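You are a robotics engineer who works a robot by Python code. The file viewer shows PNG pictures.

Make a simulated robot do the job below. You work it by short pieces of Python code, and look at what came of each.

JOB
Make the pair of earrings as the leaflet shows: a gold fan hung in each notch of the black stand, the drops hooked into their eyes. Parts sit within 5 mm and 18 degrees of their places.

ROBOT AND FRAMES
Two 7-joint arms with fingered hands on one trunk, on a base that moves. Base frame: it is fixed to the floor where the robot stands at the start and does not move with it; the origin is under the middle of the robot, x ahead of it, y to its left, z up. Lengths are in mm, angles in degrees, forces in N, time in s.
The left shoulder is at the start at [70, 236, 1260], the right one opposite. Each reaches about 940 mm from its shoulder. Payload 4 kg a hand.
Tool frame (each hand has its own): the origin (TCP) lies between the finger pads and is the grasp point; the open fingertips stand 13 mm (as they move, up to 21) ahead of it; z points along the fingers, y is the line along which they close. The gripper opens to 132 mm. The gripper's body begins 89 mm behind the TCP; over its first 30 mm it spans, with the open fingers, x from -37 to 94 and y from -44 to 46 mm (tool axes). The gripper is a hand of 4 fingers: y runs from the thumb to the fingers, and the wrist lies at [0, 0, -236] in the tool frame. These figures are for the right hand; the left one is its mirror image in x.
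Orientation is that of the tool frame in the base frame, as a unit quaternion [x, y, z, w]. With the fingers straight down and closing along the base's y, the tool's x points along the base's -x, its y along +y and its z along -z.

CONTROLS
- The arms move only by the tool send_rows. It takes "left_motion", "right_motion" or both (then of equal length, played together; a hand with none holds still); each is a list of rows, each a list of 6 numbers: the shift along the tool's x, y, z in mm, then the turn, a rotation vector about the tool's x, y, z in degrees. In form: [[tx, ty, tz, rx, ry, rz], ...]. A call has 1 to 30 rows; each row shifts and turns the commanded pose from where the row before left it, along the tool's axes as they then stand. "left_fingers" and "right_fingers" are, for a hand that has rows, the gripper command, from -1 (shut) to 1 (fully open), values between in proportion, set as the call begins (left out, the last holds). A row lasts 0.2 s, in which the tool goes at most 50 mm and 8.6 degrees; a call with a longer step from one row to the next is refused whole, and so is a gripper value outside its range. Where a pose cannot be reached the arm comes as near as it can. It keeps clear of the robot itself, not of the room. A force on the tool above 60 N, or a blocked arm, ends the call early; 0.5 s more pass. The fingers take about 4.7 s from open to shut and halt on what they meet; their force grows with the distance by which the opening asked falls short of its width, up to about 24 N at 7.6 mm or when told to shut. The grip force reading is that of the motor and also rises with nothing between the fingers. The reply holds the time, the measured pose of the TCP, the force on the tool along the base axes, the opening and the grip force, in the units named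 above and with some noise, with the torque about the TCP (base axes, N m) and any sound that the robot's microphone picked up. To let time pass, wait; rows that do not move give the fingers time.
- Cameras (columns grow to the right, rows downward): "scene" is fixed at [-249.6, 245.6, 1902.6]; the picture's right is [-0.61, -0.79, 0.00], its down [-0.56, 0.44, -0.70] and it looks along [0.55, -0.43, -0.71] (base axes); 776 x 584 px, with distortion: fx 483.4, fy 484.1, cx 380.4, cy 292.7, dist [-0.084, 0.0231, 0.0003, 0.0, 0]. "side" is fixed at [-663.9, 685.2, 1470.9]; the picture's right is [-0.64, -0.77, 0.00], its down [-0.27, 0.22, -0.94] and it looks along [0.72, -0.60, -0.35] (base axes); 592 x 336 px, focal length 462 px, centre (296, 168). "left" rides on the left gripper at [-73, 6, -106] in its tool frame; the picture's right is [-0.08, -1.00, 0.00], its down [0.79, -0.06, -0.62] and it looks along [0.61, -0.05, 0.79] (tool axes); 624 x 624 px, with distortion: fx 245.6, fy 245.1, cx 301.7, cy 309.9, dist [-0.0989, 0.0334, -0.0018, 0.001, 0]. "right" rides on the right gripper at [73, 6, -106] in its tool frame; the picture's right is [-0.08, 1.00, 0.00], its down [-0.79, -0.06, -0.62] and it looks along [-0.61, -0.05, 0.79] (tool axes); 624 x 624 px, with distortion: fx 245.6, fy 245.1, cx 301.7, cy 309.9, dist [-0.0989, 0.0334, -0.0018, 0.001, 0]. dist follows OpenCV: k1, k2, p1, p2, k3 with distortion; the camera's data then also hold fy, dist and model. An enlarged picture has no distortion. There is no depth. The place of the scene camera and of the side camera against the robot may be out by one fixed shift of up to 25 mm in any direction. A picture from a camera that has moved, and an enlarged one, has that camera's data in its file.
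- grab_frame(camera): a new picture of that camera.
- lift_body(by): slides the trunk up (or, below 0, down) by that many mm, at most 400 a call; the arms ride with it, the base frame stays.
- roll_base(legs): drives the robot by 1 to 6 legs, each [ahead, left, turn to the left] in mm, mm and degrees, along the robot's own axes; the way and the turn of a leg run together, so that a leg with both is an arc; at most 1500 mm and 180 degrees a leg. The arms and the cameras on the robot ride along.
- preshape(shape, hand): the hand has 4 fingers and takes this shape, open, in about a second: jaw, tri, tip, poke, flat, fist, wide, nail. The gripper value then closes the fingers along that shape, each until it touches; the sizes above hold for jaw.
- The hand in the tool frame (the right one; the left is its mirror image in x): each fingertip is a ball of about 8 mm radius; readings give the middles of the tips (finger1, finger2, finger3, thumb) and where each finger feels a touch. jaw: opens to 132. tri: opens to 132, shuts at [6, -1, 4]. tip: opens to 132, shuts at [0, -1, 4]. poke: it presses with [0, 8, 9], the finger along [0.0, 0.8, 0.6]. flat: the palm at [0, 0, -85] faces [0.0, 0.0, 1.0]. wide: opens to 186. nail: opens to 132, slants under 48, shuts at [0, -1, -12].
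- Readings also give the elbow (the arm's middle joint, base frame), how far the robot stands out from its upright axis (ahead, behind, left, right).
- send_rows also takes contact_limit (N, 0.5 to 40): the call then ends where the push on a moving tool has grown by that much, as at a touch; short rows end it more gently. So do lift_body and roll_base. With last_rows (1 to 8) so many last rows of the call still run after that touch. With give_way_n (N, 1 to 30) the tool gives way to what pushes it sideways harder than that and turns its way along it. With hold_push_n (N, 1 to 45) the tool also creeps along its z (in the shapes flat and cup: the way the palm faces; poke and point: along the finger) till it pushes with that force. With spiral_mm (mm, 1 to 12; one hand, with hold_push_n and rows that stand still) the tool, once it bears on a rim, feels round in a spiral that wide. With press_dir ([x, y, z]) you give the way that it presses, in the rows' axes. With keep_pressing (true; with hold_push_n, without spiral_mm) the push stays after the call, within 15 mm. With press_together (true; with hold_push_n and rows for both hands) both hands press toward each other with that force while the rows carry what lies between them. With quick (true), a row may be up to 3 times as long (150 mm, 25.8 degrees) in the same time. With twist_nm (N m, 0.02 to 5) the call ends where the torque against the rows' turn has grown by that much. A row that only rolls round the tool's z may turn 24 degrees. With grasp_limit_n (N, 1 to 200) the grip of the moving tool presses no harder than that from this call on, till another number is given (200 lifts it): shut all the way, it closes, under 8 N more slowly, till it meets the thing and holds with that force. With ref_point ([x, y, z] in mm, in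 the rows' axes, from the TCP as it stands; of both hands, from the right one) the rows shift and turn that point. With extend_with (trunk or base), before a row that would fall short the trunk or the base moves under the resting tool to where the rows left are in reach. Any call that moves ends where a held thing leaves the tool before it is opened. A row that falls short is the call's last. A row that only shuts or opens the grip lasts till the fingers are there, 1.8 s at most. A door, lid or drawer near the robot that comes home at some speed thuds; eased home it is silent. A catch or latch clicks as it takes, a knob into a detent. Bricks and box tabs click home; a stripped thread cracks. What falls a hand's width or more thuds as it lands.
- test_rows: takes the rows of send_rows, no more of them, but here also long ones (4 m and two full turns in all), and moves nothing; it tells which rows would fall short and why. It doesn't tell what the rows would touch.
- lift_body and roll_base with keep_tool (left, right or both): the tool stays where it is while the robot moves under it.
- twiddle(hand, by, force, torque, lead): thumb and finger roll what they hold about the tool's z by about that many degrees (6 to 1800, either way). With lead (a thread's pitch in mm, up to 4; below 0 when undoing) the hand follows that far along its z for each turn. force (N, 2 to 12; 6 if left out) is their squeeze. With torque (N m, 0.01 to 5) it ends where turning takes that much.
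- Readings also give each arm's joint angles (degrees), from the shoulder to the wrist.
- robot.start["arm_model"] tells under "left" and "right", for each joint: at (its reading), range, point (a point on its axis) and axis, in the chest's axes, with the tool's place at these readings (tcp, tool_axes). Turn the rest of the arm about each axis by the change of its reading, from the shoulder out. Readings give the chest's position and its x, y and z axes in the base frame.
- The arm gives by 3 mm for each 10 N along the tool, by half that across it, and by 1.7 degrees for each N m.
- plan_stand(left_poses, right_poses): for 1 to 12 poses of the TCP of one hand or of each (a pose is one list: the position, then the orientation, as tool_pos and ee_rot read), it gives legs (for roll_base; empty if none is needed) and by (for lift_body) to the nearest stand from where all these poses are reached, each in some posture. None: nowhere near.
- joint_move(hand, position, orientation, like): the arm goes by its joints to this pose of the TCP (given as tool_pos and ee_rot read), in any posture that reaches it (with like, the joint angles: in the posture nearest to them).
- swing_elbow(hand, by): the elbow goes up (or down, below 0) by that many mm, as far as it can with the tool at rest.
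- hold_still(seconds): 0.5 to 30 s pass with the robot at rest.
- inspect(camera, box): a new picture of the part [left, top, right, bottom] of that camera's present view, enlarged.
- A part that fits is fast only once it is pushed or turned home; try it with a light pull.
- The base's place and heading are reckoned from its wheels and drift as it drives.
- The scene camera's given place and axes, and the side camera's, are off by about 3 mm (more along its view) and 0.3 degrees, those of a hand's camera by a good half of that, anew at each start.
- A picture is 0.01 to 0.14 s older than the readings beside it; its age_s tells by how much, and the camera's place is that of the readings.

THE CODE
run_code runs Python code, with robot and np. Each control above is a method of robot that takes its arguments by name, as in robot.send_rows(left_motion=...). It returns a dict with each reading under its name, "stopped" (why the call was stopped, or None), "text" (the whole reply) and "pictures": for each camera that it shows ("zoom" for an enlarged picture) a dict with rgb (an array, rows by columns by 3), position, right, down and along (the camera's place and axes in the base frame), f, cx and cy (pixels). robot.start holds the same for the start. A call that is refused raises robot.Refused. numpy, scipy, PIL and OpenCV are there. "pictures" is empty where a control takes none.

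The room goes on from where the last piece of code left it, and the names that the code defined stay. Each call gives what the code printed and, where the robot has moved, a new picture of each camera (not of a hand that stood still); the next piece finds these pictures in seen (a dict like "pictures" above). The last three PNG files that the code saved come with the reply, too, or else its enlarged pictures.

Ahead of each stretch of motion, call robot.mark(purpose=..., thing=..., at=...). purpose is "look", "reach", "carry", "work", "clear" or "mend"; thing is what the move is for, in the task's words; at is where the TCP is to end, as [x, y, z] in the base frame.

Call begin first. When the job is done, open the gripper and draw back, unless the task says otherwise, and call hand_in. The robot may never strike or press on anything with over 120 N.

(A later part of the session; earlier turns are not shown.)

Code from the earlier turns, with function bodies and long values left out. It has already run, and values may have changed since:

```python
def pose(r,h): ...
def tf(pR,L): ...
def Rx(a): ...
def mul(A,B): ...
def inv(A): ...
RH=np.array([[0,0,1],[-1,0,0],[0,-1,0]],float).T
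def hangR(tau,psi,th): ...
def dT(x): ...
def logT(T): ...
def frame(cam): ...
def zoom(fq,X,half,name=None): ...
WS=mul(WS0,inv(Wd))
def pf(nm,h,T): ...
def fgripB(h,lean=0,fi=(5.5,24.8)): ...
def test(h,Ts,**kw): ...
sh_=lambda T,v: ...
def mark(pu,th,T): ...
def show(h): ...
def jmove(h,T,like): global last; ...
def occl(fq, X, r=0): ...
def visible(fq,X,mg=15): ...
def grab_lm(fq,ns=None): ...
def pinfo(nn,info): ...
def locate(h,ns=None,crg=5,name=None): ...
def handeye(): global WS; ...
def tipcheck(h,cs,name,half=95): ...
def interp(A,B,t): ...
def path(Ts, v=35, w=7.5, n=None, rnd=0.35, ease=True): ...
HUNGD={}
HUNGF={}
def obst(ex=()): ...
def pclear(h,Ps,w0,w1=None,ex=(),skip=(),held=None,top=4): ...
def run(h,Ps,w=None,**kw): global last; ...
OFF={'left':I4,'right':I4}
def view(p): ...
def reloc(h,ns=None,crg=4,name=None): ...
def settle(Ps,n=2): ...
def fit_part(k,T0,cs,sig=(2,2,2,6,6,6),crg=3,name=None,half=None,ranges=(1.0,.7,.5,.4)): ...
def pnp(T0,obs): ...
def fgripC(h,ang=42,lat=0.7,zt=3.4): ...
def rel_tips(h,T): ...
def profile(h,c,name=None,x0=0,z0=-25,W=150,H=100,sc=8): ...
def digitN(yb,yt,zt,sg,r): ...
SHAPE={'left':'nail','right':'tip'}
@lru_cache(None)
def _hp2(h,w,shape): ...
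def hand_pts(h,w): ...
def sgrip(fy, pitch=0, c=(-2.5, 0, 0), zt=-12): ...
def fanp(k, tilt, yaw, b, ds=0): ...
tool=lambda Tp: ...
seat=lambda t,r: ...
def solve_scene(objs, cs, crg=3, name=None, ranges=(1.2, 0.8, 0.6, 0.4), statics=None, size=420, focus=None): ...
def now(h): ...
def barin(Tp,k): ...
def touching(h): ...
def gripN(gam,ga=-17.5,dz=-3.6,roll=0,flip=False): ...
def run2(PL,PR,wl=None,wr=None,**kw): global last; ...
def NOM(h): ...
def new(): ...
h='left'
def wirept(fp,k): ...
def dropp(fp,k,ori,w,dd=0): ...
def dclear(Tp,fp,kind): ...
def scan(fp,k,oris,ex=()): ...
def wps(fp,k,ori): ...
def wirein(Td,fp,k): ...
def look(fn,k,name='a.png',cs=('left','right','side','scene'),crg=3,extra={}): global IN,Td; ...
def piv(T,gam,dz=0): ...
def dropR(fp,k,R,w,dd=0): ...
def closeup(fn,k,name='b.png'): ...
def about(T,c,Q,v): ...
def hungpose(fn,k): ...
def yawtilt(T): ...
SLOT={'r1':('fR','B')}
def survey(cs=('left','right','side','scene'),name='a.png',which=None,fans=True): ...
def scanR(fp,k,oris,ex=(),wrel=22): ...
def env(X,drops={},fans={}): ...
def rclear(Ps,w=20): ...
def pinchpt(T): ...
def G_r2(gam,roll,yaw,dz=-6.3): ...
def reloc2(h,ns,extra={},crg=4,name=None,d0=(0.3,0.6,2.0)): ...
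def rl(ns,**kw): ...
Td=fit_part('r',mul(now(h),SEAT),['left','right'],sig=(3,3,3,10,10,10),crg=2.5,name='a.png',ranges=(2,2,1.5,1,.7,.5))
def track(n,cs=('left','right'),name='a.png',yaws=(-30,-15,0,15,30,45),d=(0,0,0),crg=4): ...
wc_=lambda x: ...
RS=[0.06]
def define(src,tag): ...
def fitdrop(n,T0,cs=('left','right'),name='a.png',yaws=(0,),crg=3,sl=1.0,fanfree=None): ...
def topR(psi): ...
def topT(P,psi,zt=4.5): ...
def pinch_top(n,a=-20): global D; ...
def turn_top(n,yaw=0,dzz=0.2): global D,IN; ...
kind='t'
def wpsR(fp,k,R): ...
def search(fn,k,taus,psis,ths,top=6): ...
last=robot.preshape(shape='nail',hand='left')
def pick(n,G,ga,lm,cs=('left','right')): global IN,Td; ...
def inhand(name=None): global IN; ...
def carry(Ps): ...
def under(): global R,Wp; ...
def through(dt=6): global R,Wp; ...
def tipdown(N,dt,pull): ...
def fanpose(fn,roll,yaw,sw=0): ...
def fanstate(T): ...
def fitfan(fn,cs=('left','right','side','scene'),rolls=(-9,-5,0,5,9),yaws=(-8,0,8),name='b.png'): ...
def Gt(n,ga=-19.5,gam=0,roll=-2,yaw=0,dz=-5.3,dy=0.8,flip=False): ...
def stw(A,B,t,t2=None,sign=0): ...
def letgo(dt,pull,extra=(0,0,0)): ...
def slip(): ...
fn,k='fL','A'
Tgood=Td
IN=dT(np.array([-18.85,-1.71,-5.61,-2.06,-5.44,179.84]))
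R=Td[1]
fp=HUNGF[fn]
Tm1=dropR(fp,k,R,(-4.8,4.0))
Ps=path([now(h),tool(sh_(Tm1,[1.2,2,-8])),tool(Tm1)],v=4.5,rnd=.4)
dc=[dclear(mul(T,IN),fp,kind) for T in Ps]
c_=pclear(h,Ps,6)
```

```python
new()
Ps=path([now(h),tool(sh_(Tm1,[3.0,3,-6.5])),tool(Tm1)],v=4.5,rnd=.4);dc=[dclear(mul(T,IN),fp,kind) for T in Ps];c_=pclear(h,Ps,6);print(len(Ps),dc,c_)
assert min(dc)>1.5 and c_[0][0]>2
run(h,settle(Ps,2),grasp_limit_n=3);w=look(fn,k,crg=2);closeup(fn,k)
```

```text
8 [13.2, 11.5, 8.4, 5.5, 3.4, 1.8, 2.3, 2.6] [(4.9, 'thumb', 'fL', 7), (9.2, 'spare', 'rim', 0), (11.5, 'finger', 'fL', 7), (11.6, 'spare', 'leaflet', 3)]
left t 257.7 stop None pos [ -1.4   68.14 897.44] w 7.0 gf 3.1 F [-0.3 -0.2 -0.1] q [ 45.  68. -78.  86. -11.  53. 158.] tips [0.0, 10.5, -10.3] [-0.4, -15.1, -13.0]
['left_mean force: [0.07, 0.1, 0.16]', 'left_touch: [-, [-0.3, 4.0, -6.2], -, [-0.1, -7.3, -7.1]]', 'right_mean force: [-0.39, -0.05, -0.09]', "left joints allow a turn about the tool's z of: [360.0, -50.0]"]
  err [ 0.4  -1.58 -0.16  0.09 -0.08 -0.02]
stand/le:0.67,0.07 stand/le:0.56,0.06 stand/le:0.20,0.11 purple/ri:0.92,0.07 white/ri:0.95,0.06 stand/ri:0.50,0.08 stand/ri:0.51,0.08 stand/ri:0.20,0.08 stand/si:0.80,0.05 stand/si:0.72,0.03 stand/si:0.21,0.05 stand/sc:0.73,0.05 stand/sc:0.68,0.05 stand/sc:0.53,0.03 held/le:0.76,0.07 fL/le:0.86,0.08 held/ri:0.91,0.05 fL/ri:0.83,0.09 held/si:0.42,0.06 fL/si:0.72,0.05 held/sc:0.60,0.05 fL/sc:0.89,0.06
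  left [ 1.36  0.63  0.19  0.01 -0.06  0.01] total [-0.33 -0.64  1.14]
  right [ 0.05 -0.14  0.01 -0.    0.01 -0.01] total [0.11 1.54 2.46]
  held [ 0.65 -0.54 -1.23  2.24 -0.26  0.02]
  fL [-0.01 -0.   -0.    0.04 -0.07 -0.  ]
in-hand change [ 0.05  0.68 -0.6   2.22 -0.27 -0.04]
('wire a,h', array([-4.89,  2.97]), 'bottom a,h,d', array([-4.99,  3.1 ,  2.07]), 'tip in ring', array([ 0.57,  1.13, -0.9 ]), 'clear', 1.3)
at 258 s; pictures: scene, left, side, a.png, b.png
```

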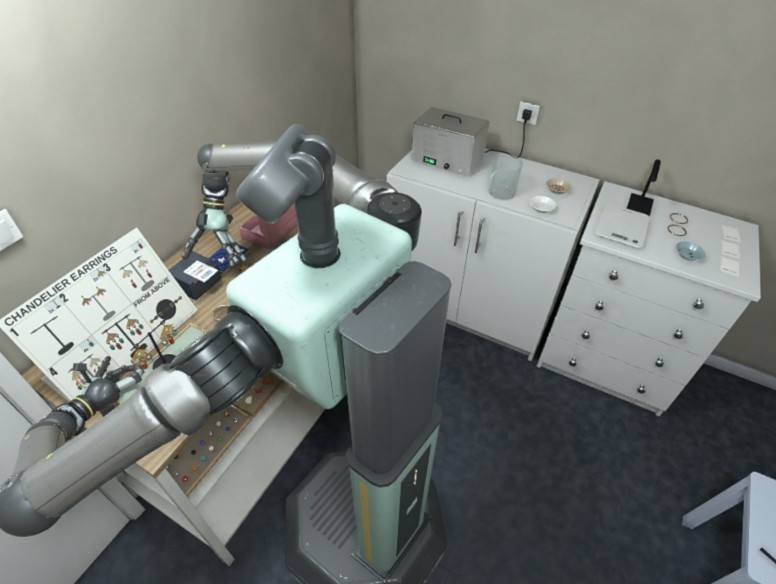

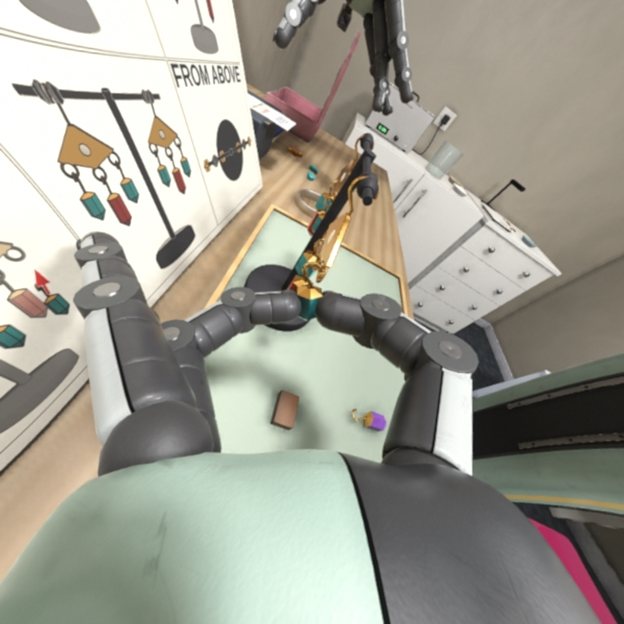

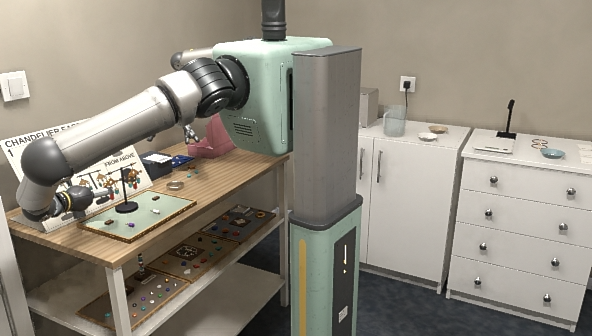

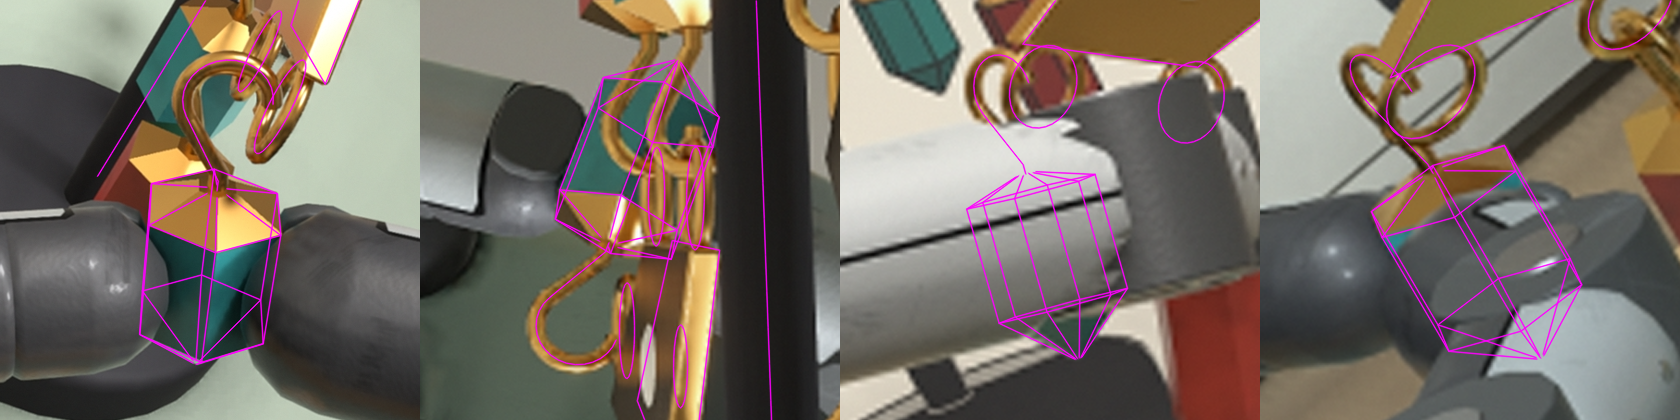

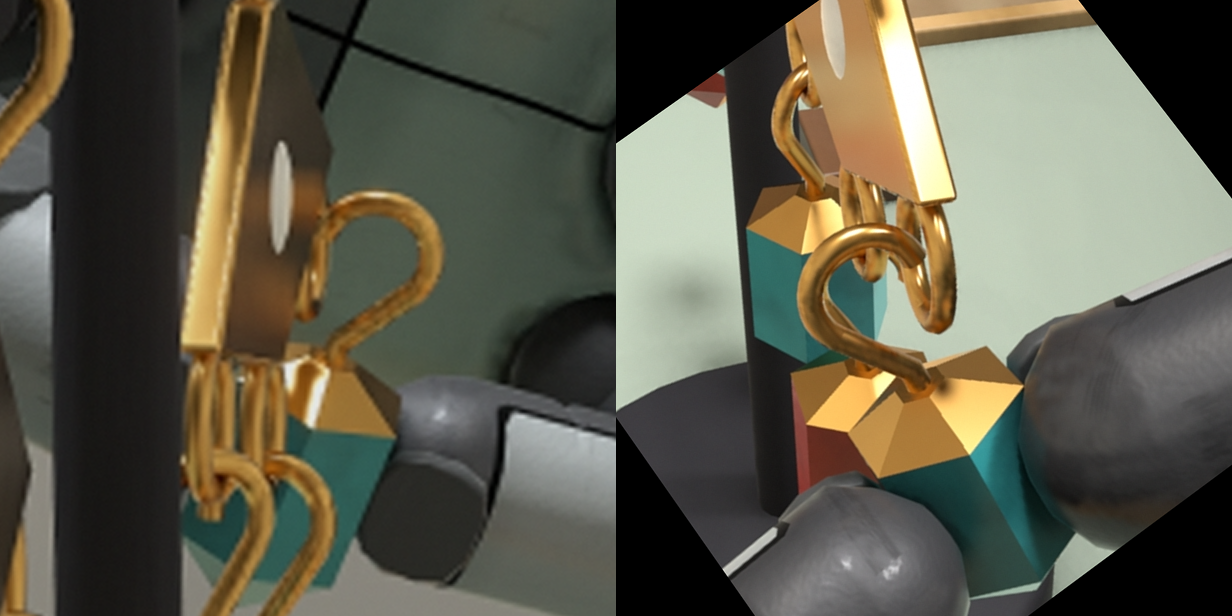

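```python
new();R=Td[1];fp=HUNGF[fn];Wp=wpsR(fp,k,R)
Ds=[Td,Wp[3],dropR(fp,k,hangR(19,2,10),(0.4,0)),dropR(fp,k,hangR(2,0,2),(1.2,0))]
Pd=path(Ds,v=2.2,w=4);Ps=[now(h)]+[tool(T) for T in Pd[1:]];dc=[dclear(T,fp,kind) for T in Pd];c_=pclear(h,Ps,6);print(len(Ps),dc,c_,pclear(h,[sh_(Ps[-1],[0,-4.5,-3.3])],32),tf(Ps[-1],[0,0,-236]),test(h,Ps[1:]))
assert min(dc)>0.8 and c_[0][0]>3
run(h,settle(Ps,1),grasp_limit_n=3);w=look(fn,k,crg=2);closeup(fn,k);print(yawtilt(Td),fanstate(HUNGF[fn]))
zoom(frame('right'),tf(now(h),[0,92,-4]),60,'c.png');
```

```text
11 [1.3, 1.3, 1.7, 1.9, 2.1, 1.7, 1.5, 1.4, 1.2, 1.1, 1.1] [(5.0, 'thumb', 'fL', 0), (11.2, 'finger', 'fL', 0), (12.1, 'thumb', 'r2', 10), (12.5, 'spare', 'leaflet', 8)] [(10.8, 'spare', 'leaflet', 0), (15.2, 'thumb', 'r2', 0), (17.1, 'finger', 'r2', 0), (21.7, 'thumb', 'fL', 0)] [ -2.01 300.16 902.18] every row is in reach
left t 260.2 stop None pos [  2.46  64.64 892.81] w 6.9 gf 3.4 F [ 0.65 -0.27  1.2 ] q [ 43.  60. -80.  74.  -4.  68. 140.] tips [0.0, 10.5, -10.3] [-0.4, -15.1, -13.0]
['left_touch: [-, [-0.2, 3.6, -6.5], -, [0.1, -7.9, -8.5]]', "left joints allow a turn about the tool's z of: [360.0, -90.0]"]
  err [-0.17  0.92 -0.25 -0.04  0.11  0.08]
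stand/le:0.43,0.13 stand/le:0.39,0.15 stand/le:0.07,0.17 purple/ri:0.91,0.08 white/ri:0.97,0.06 stand/ri:0.57,0.08 stand/ri:0.58,0.06 stand/ri:0.19,0.08 stand/si:0.80,0.05 stand/si:0.72,0.03 stand/si:0.21,0.05 stand/sc:0.73,0.05 stand/sc:0.68,0.05 stand/sc:0.53,0.03 held/le:0.34,0.13 fL/le:0.58,0.15 held/ri:0.70,0.1 fL/ri:0.89,0.07 held/si:0.72,0.11 fL/si:0.82,0.05 held/sc:0.72,0.06 fL/sc:0.91,0.06
  left [-1.88 -0.35  1.52 -0.02  0.01  0.03] total [-0.66 -0.39  2.61]
  right [ 0.19 -0.07 -0.14  0.   -0.   -0.  ] total [0.22 1.58 2.41]
  held [-0.98  0.54  0.47  0.51 -0.53  0.07]
  fL [-0.03 -0.37  0.11 -0.09  0.15  1.48]
in-hand change [-2.42 -1.41  0.27  0.48 -0.56  0.09]
('wire a,h', array([1.43, 0.42]), 'bottom a,h,d', array([1.43, 0.42, 0.39]), 'tip in ring', array([-5.93, -0.03,  3.62]), 'clear', 0.8)
('tilt', np.float64(3.2), 'yaw', np.float64(0.6)) ('yaw', np.float64(0.8), 'lean', np.float64(4.8), 'swing', np.float64(0.2))
at 260 s; pictures: scene, left, side, a.png, b.png, c.png
```

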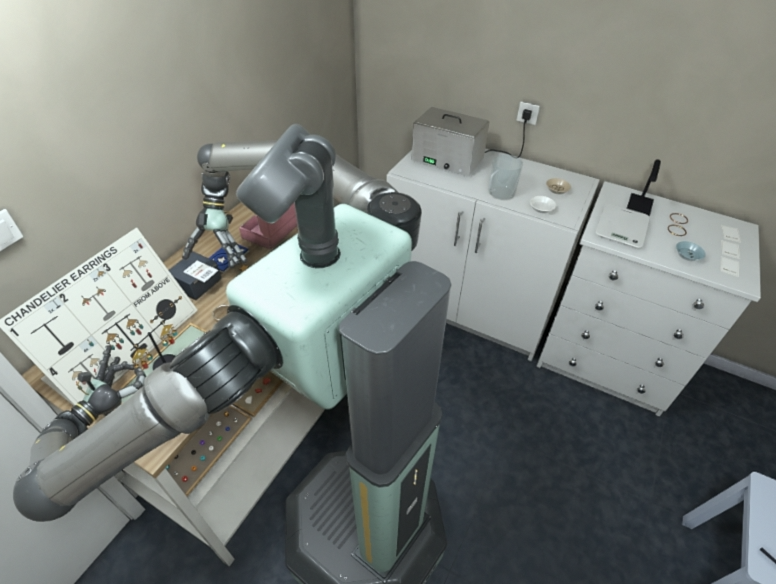

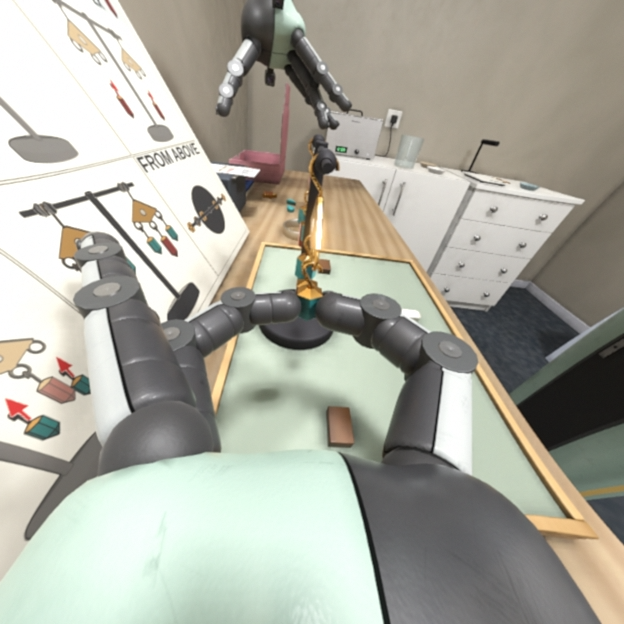

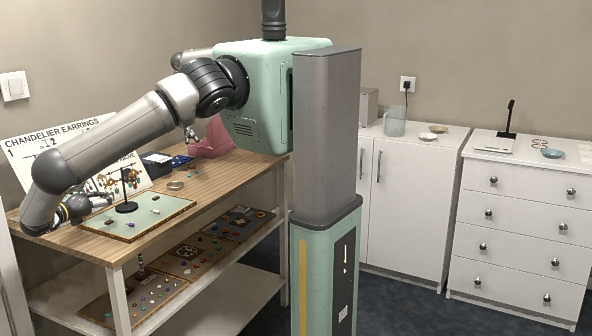

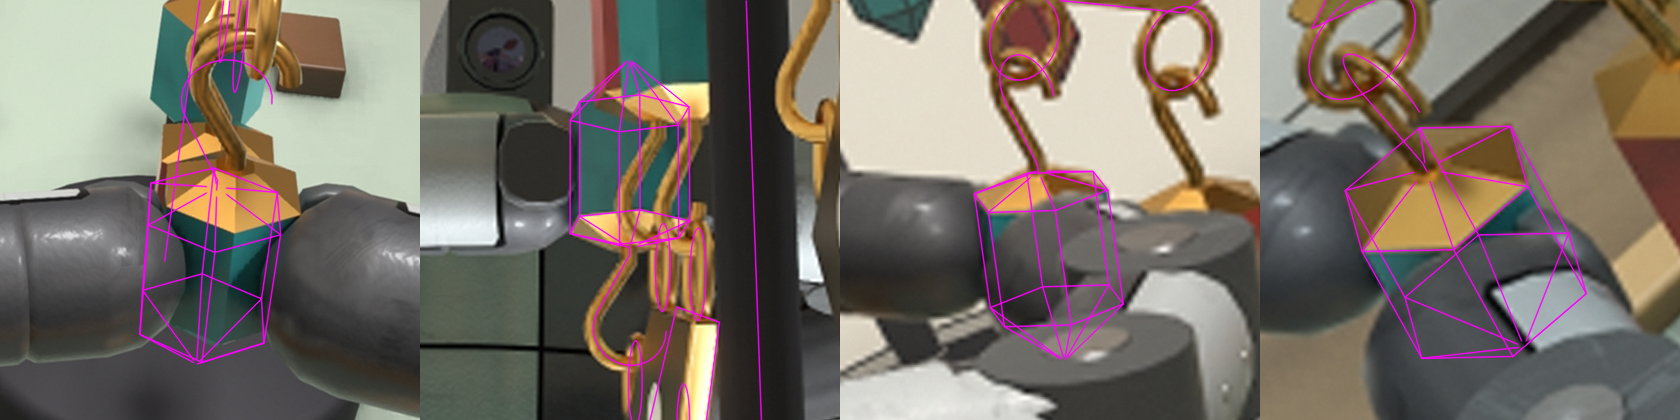

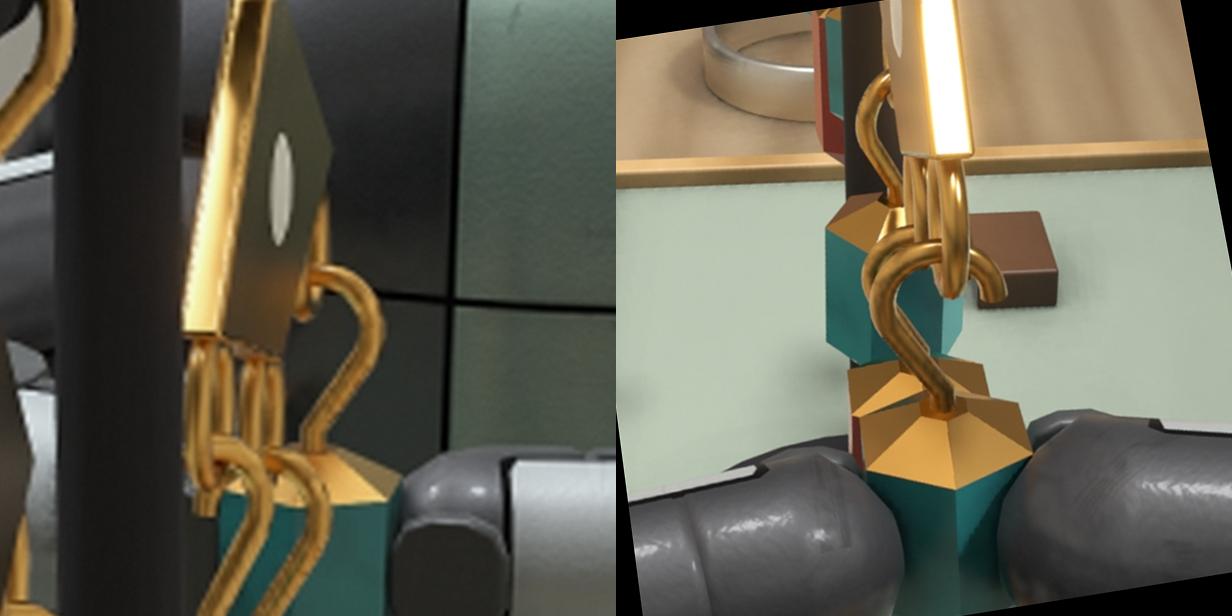

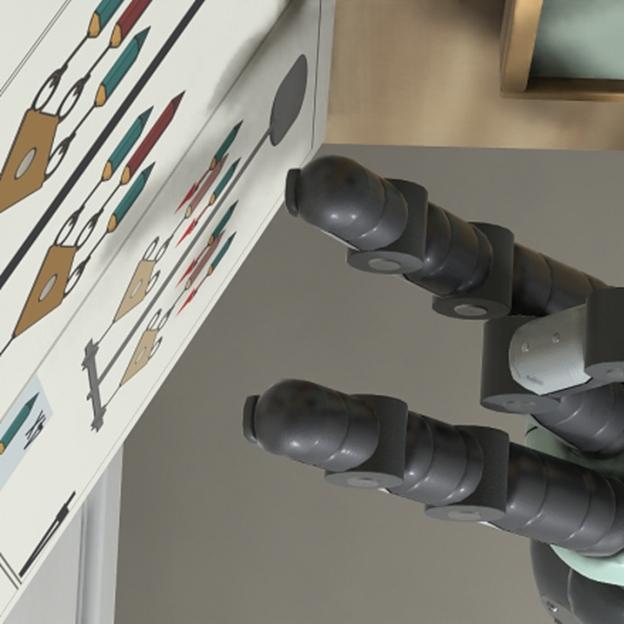

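```python
new();IN=mul(IN,inv(dT(np.array([-2.42,-1.41,0.27,0.48,-0.56,0.09]))))
Td=fit_part('t',Td,['right','side','scene'],crg=1.5,ranges=(1.2,1,.7,.5,.4))
OFF['left']=mul((Td[0]-mul(now(h),IN)[0],np.eye(3)),OFF['left'])
w=look(fn,k,crg=1.2,name=None);print(Td[0],yawtilt(Td),fanstate(HUNGF[fn]))
fp=HUNGF[fn];piv_=tf(fp,[32,0,0]);fl=about(fp,piv_,Rx(-fanstate(fp)[3]+0.5),[0,0,0]);print(fanstate(fl),wirept(fl,k))
Dg=(wirept(fl,k)-[0,0,2.0],RH);print(Dg[0]-Td[0])
Ps=path([now(h),tool(Dg)],v=2,w=2);c_=pclear(h,Ps[-1:],32);print(len(Ps),c_)
assert np.linalg.norm(Dg[0]-Td[0])<5 and c_[0][0]>5
run(h,settle(Ps,1),grasp_limit_n=3)
new();Td=fit_part('t',Dg,['right','side','scene'],crg=1.5,ranges=(1.2,1,.7,.5,.4));OFF['left']=mul((Td[0]-mul(now(h),IN)[0],np.eye(3)),OFF['left']);HUNGF[fn]=fl
w=look(fn,k,crg=1.5);print(Td[0],yawtilt(Td),fanstate(HUNGF[fn]))
```

```text
fit t [-0.04 -0.01  0.07  0.64  0.1  -0.24]
t/ri:0.72,0.09 t/si:0.72,0.11 t/sc:0.70,0.07
stand/le:0.43,0.13 stand/le:0.39,0.13 stand/le:0.08,0.13 purple/ri:0.91,0.06 white/ri:0.97,0.06 stand/ri:0.58,0.08 stand/ri:0.59,0.08 stand/ri:0.19,0.08 stand/si:0.80,0.05 stand/si:0.72,0.03 stand/si:0.21,0.05 stand/sc:0.73,0.05 stand/sc:0.68,0.05 stand/sc:0.53,0.03 held/le:0.42,0.15 fL/le:0.57,0.16 held/ri:0.74,0.09 fL/ri:0.88,0.08 held/si:0.73,0.1 fL/si:0.82,0.05 held/sc:0.72,0.06 fL/sc:0.90,0.05
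  left [-1.4   1.6   2.62 -0.02  0.01  0.01] total [-0.68  1.    2.69]
  right [ 0.01 -0.04  0.01  0.    0.   -0.01] total [0.2  1.53 2.4 ]
  held [ 0.03  0.03 -0.11  1.09 -0.19  0.15]
  fL [-0.02 -0.02 -0.02  0.06  0.06 -0.05]
in-hand change [-2.46 -1.44  1.63  1.08 -0.21  0.17]
('wire a,h', array([1.45, 0.45]), 'bottom a,h,d', array([1.44, 0.45, 0.43]), 'tip in ring', array([-5.95, -0.04,  3.59]), 'clear', 0.8)
[  0.18  69.22 910.93] ('tilt', np.float64(2.9), 'yaw', np.float64(1.2)) ('yaw', np.float64(0.9), 'lean', np.float64(4.9), 'swing', np.float64(0.2))
('yaw', np.float64(0.9), 'lean', np.float64(0.5), 'swing', np.float64(0.3)) [ -0.22  65.61 910.68]
[-0.4  -3.62 -2.25]
6 [(13.6, 'spare', 'leaflet', 0), (17.4, 'thumb', 'r2', 0), (17.6, 'finger', 'r2', 0), (21.1, 'thumb', 'fL', 0)]
left t 261.6 stop None pos [  0.62  61.96 891.74] w 6.2 gf 2.6 F [ 0.41 -0.06 -0.8 ] q [ 42.  58. -79.  71.  -2.  72. 139.] tips [0.0, 10.5, -10.3] [-0.4, -15.1, -13.0]
['left_touch: [-, [0.6, 4.9, -6.0], -, [-0.2, -8.3, -6.8]]', "left joints allow a turn about the tool's z of: [360.0, -90.0]"]
  err [ 0.56  0.07 -0.58 -0.05 -0.06 -0.23]
fit t [-0.19  0.06  0.14 -2.14 -0.21 -0.36]
t/ri:0.69,0.08 t/si:0.66,0.06 t/sc:0.72,0.08
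stand/le:0.43,0.14 stand/le:0.41,0.15 stand/le:0.10,0.17 purple/ri:0.90,0.06 white/ri:0.96,0.05 stand/ri:0.59,0.08 stand/ri:0.65,0.08 stand/ri:0.20,0.08 stand/si:0.80,0.05 stand/si:0.72,0.03 stand/si:0.21,0.05 stand/sc:0.73,0.05 stand/sc:0.68,0.05 stand/sc:0.53,0.03 held/le:0.44,0.14 fL/le:0.55,0.13 held/ri:0.68,0.08 fL/ri:0.84,0.08 held/si:0.67,0.08 fL/si:0.83,0.05 held/sc:0.62,0.11 fL/sc:0.91,0.05
  left [-1.    3.45  1.63 -0.   -0.01 -0.05] total [-2.63  4.49  5.06]
  right [-0.07  0.08  0.01  0.   -0.01  0.01] total [0.18 1.62 2.4 ]
  held [ 0.12  0.75 -0.35 -2.05 -1.97 -4.14]
  fL [-0.02 -0.22 -0.03 -0.26 -0.05  0.52]
in-hand change [-1.54 -0.92  3.46 -2.01 -1.97 -4.15]
('wire a,h', array([1.9 , 0.01]), 'bottom a,h,d', array([1.9 , 0.01, 0.03]), 'tip in ring', array([-6.2 ,  0.28,  4.11]), 'clear', 0.4)
[ -0.22  65.4  908.59] ('tilt', np.float64(4.8), 'yaw', np.float64(-2.0)) ('yaw', np.float64(0.6), 'lean', np.float64(-0.0), 'swing', np.float64(0.3))
at 262 s; pictures: scene, left, side, a.png
```

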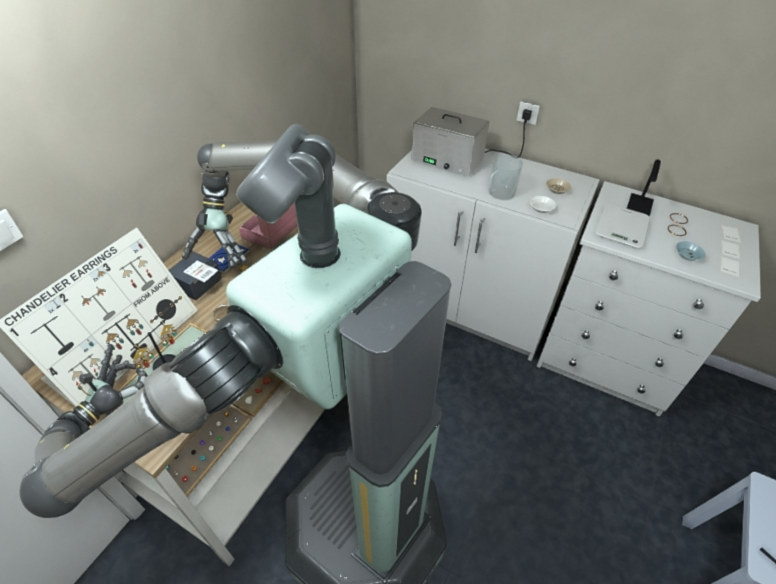

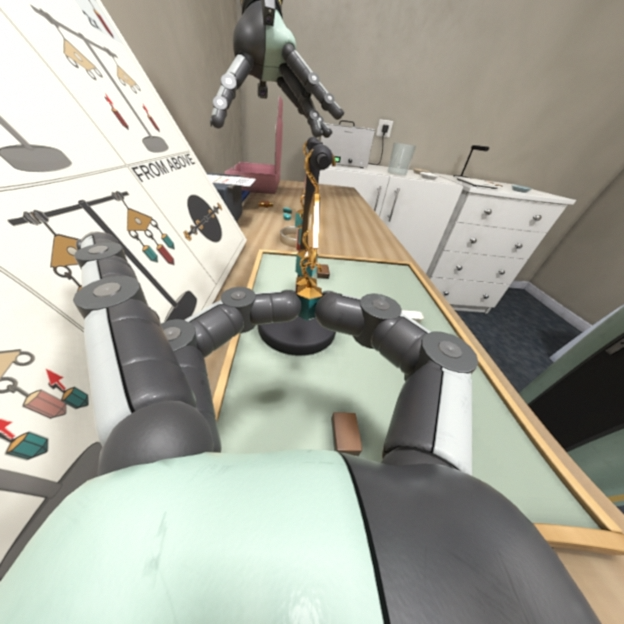

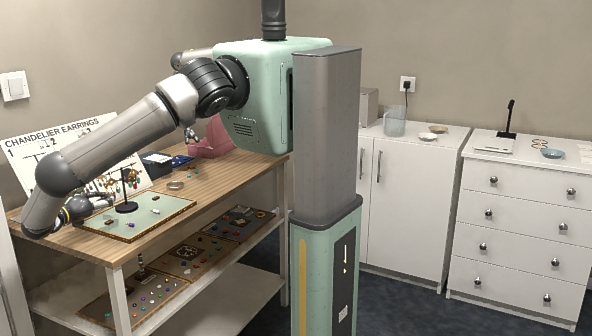

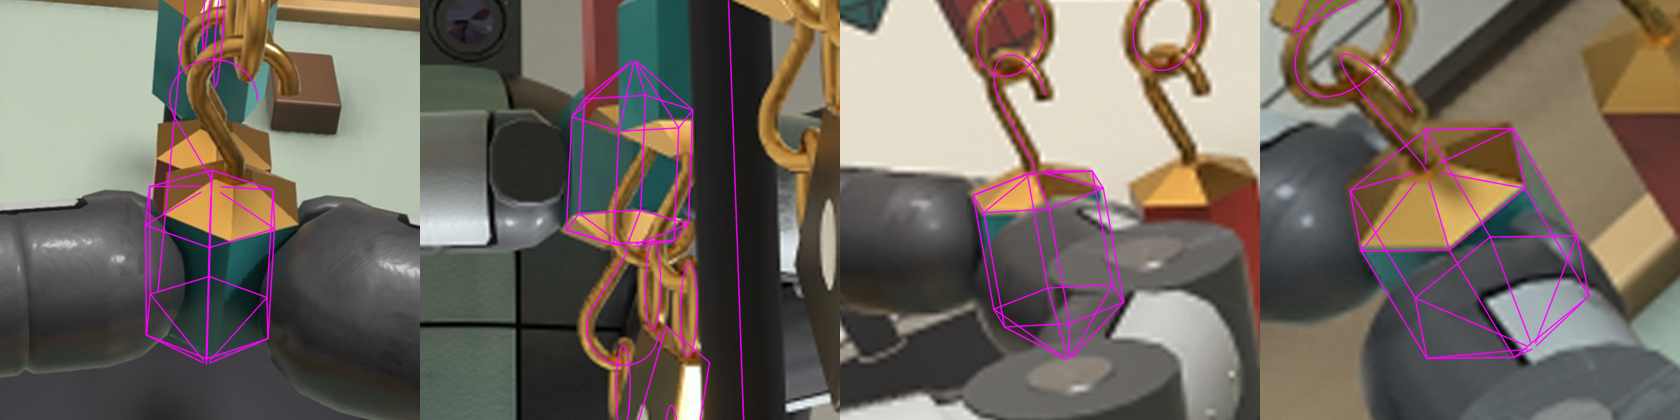

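```python
new();IN=dT(np.array([-18.85,-2.2,-5.9,-2.06,-3.5,179.9]))
Td=fit_part('t',(np.array([-0.2,65.4,908.55]),RH),['right','side','scene'],crg=1.2,ranges=(1,.7,.5,.4));OFF['left']=mul((Td[0]-mul(now(h),IN)[0],np.eye(3)),OFF['left'])
N=now(h);print(N[0],N[0]-mul(inv(WS),pose(last,h))[0],pclear(h,[N],34))
mark('clear','teal drop',N);run(h,[N]*4,36);SLOT['t1']=('fL','A')
```

```text
fit t [-0.01  0.13 -0.09 -2.17 -0.18 -0.26]
t/ri:0.69,0.08 t/si:0.67,0.08 t/sc:0.72,0.08
[  1.65  59.55 889.66] [-0.55 -0.57  0.97] [(11.1, 'spare', 'leaflet', 0), (15.8, 'thumb', 'r2', 0), (17.7, 'finger', 'r2', 0), (21.3, 'thumb', 'fL', 0)]
left t 263.8 stop None pos [  1.47  59.49 889.47] w 36.0 gf 0.0 F [0.1  1.26 0.1 ] q [ 42.  58. -79.  71.  -2.  72. 139.] tips [0.4, 26.1, -10.4] [0.0, -28.0, -12.1]
['left_mean force: [0.06, -0.09, 0.19]', 'right_mean force: [-0.11, 0.13, 0.03]', "left joints allow a turn about the tool's z of: [360.0, -90.0]"]
  err [ 0.19 -0.18  0.06  0.   -0.01 -0.04]
at 264 s; pictures: scene, left, side, 2665_zoom.png, 2667_zoom.png, 2669_zoom.png
```

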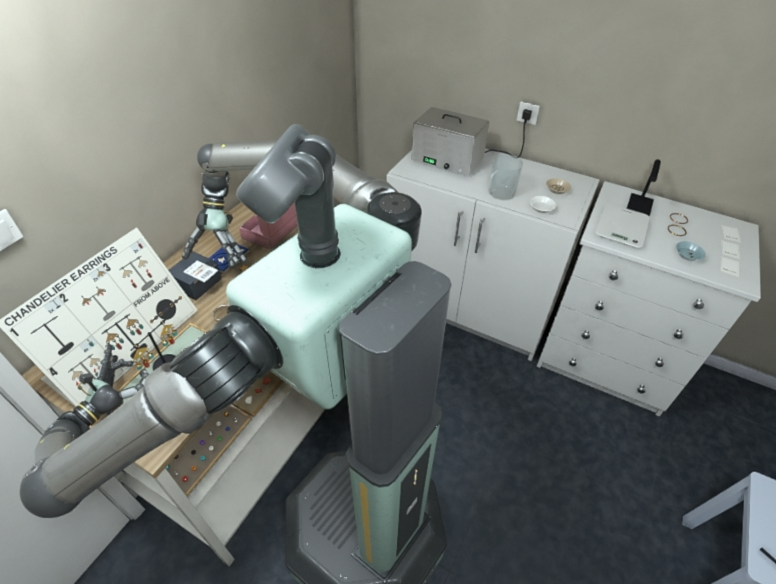

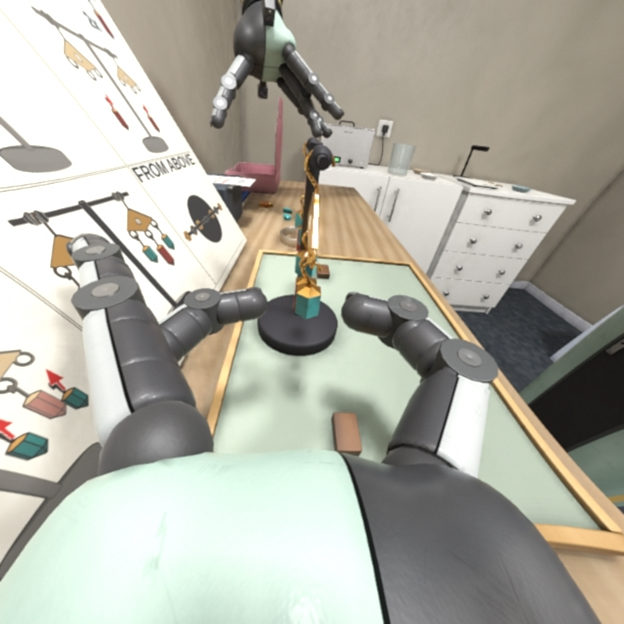

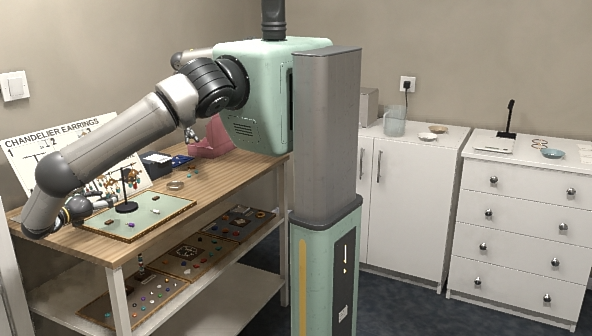

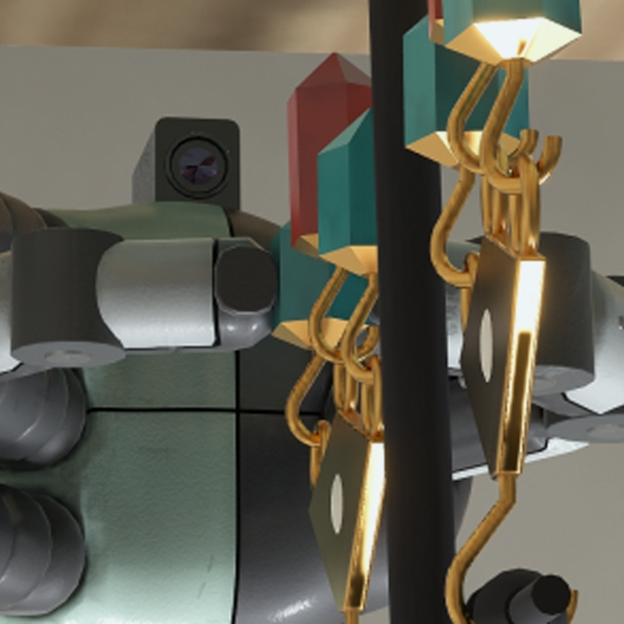

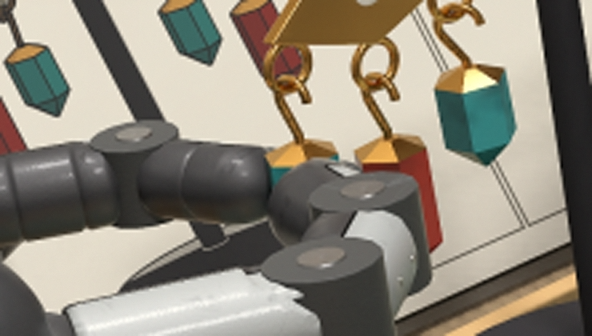

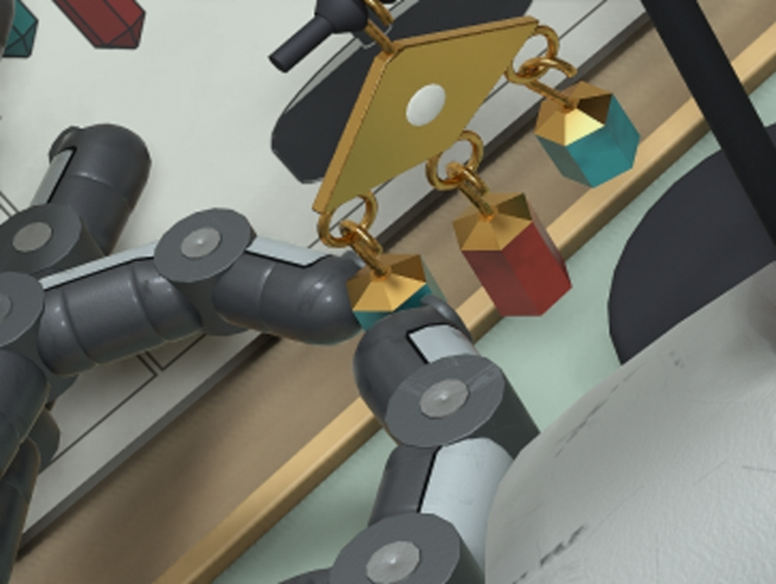

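```python
survey(cs=('right','side','scene'),which=['t1','r2','t4','t3','r1','t2'])
for n in HUNGF: print(n,fanstate(HUNGF[n]))
```

```text
purple/ri:0.92,0.06 white/ri:0.97,0.06 stand/ri:0.59,0.08 stand/ri:0.63,0.08 stand/ri:0.19,0.08 stand/si:0.79,0.05 stand/si:0.72,0.05 stand/si:0.21,0.05 stand/sc:0.73,0.05 stand/sc:0.68,0.05 stand/sc:0.53,0.03 fL/ri:0.86,0.09 fR/ri:0.82,0.08 fL/si:0.85,0.05 fR/si:0.84,0.05 fL/sc:0.92,0.06 fR/sc:0.87,0.05
  right [-0.07  0.14  0.03 -0.01  0.01  0.  ] total [0.09 1.68 2.45]
  fL [ 0.   -0.06 -0.2   0.01 -0.28 -0.04]
  fR [-0.02  0.    0.02  0.01 -0.01  0.03]
fL ('bar at u,n', array([28.78,  0.07]), 'ds', np.float64(0.45), 'yaw', np.float64(0.6)) [-0.05  0.55 -0.38  0.6  -0.03  0.  ]
fR ('bar at u,n', array([28.82,  0.02]), 'ds', np.float64(-0.11), 'yaw', np.float64(5.0)) [-0.02 -0.21 -0.53  4.96  0.07  0.39]
t1 [  0.01  64.88 908.6 ] ('tilt', np.float64(1.2), 'yaw', np.float64(-1.5)) t1/ri:0.72,0.05 t1/si:0.81,0.06 t1/sc:0.89,0.05
r2 [  0.33  45.22 901.57] ('tilt', np.float64(0.9), 'yaw', np.float64(-0.4)) r2/ri:0.70,0.04 r2/si:0.71,0.07 r2/sc:0.85,0.03
t4 [  0.21  24.67 908.67] ('tilt', np.float64(1.9), 'yaw', np.float64(35.0)) t4/ri:0.65,0.08 t4/si:0.95,0.05 t4/sc:0.97,0.04
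t3 [ -1.08 -24.73 908.58] ('tilt', np.float64(1.3), 'yaw', np.float64(40.8)) t3/ri:0.80,0.07 t3/si:0.94,0.06 t3/sc:0.97,0.04
r1 [  0.53 -45.04 901.53] ('tilt', np.float64(0.5), 'yaw', np.float64(6.1)) r1/ri:0.77,0.06 r1/si:0.92,0.06 r1/sc:0.94,0.05
t2 [  2.4  -64.42 908.82] ('tilt', np.float64(2.0), 'yaw', np.float64(46.9)) t2/ri:0.96,0.05 t2/si:0.93,0.05 t2/sc:0.94,0.03
fL ('yaw', np.float64(0.6), 'lean', np.float64(-0.0), 'swing', np.float64(-0.0))
fR ('yaw', np.float64(5.0), 'lean', np.float64(-0.4), 'swing', np.float64(0.1))
at 264 s; pictures: a.png
```

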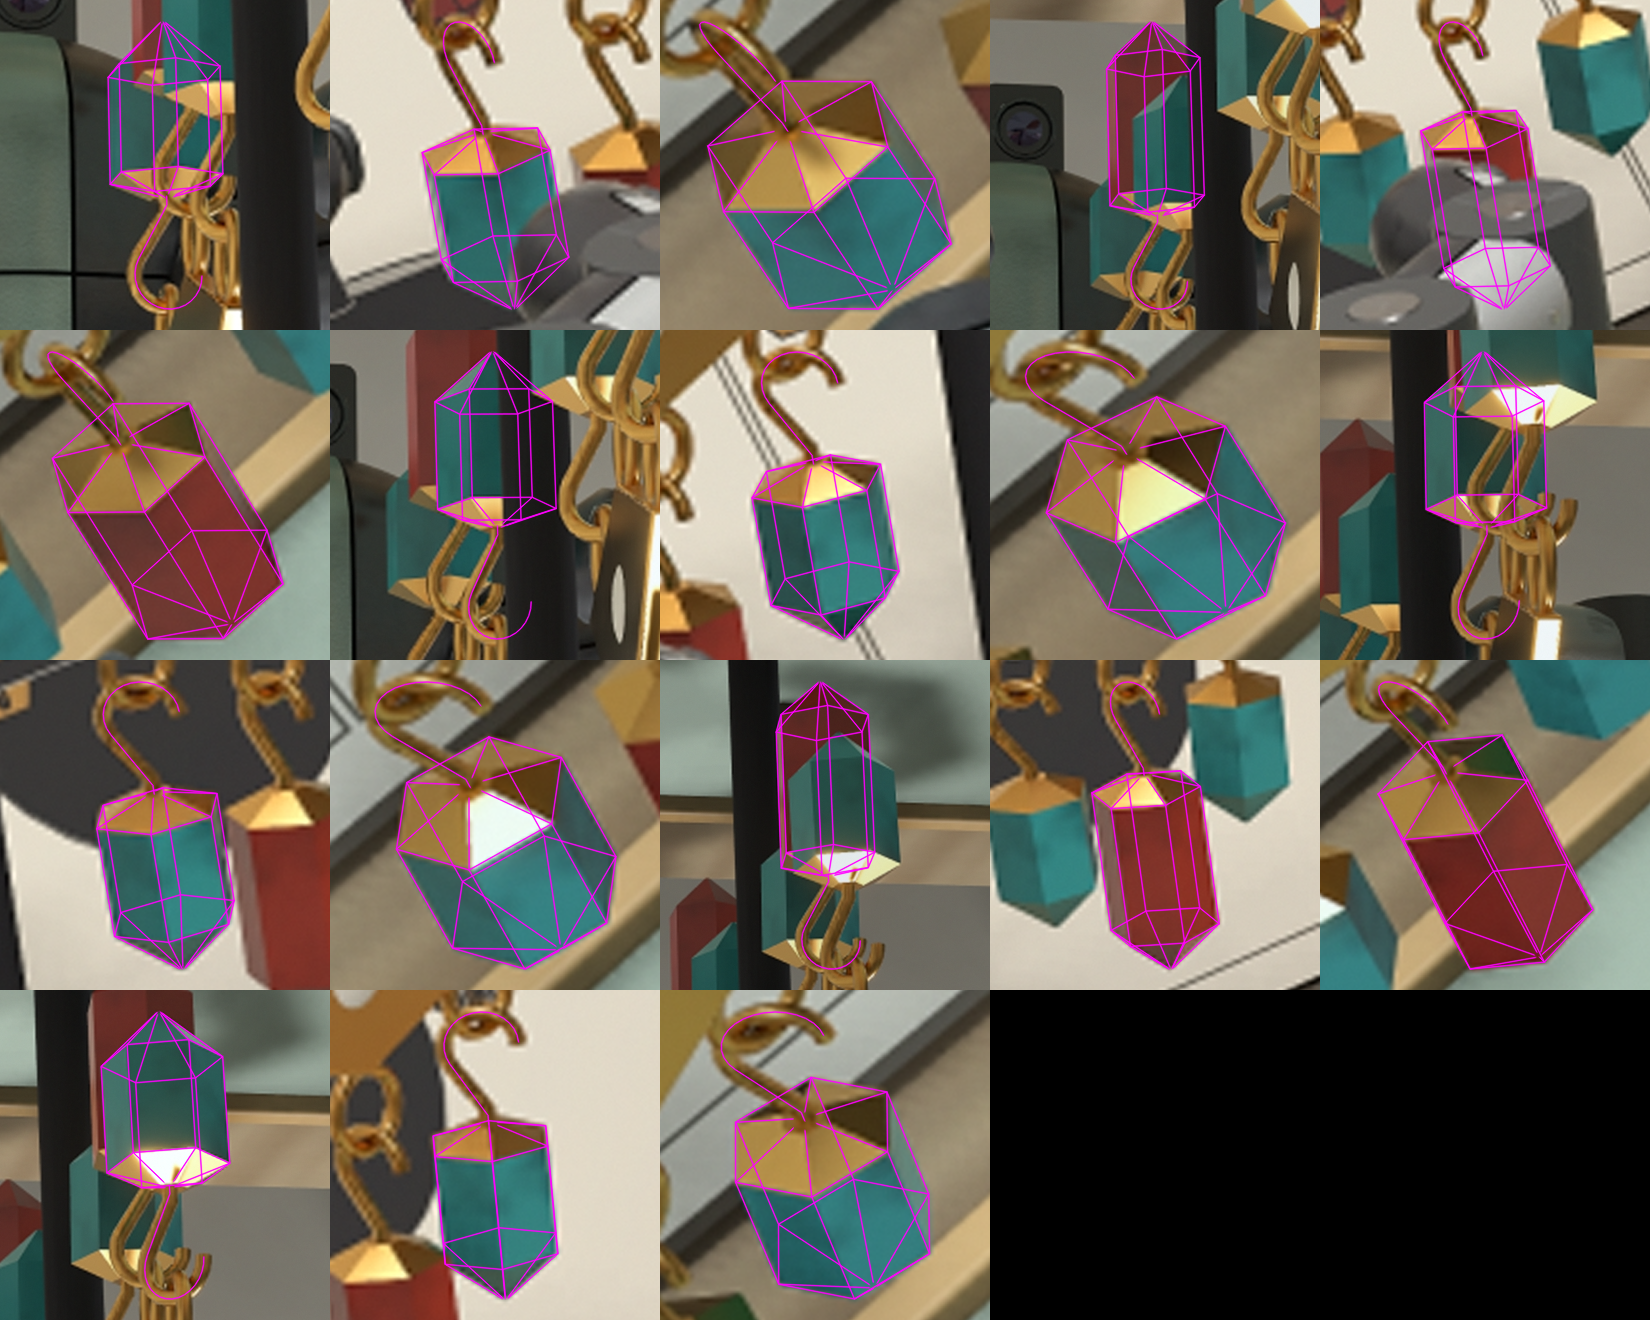

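```python
new();N=now(h);SHAPE[h]='tip'
P4=tf(HUNGD['t4'],[-17,0,0]);Tg=topT(P4,17)
A=(N[0]+[-4,48,14],stw(N,Tg,.1,.03,1));M=(np.array([-25,120,975.]),stw(N,Tg,.55,.5,1));B=(np.array([-2,50,992.]),stw(N,Tg,.95,.95,1));C=sh_(Tg,[0,4,55])
P1=path([N,A,M,B,C,Tg],v=26,w=8.3,rnd=.4);c_=pclear(h,P1,132,30,top=7);t=test(h,P1[2::2]+P1[-1:]);print(len(P1),c_,t,rclear(P1))
for n,a_,b_ in (('t4',17,-18),('t3',20,-19),('t2',23,-22)):
    P=tf(HUNGD[n],[-17,0,0]);print(n,pclear(h,[topT(P,a_),topT(P,b_)],8,ex=(n,),top=3),pclear(h,[topT(P,a_),topT(P,b_)],30,top=3))
SHAPE[h]='nail'
```

```text
28 [(6.0, 'thumb', 't4', 27), (6.3, 'thumb', 'fL', 23), (8.0, 'finger', 't4', 27), (9.6, 'thumb', 'r2', 27), (10.0, 'thumb', 'bar', 23), (11.2, 'spare', 'leaflet', 0), (13.9, 'finger', 'fL', 25)] every row is in reach 253.0
t4 [(4.7, 'thumb', 'r2', 0), (5.1, 'finger', 'r2', 1), (10.1, 'thumb', 'fL', 0)] [(6.0, 'thumb', 't4', 0), (8.0, 'finger', 't4', 0), (9.6, 'thumb', 'r2', 0)]
t3 [(3.7, 'thumb', 'r1', 1), (5.9, 'finger', 'r1', 0), (8.8, 'thumb', 'fR', 1)] [(6.0, 'thumb', 't3', 0), (7.8, 'thumb', 'r1', 1), (8.0, 'finger', 't3', 0)]
t2 [(1.4, 'finger', 'r1', 1), (3.2, 'thumb', 'r1', 0), (8.0, 'finger', 'fR', 1)] [(6.0, 'thumb', 't2', 0), (6.7, 'finger', 'r1', 1), (8.0, 'finger', 't2', 0)]
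at 264 s; pictures: scene, side
```

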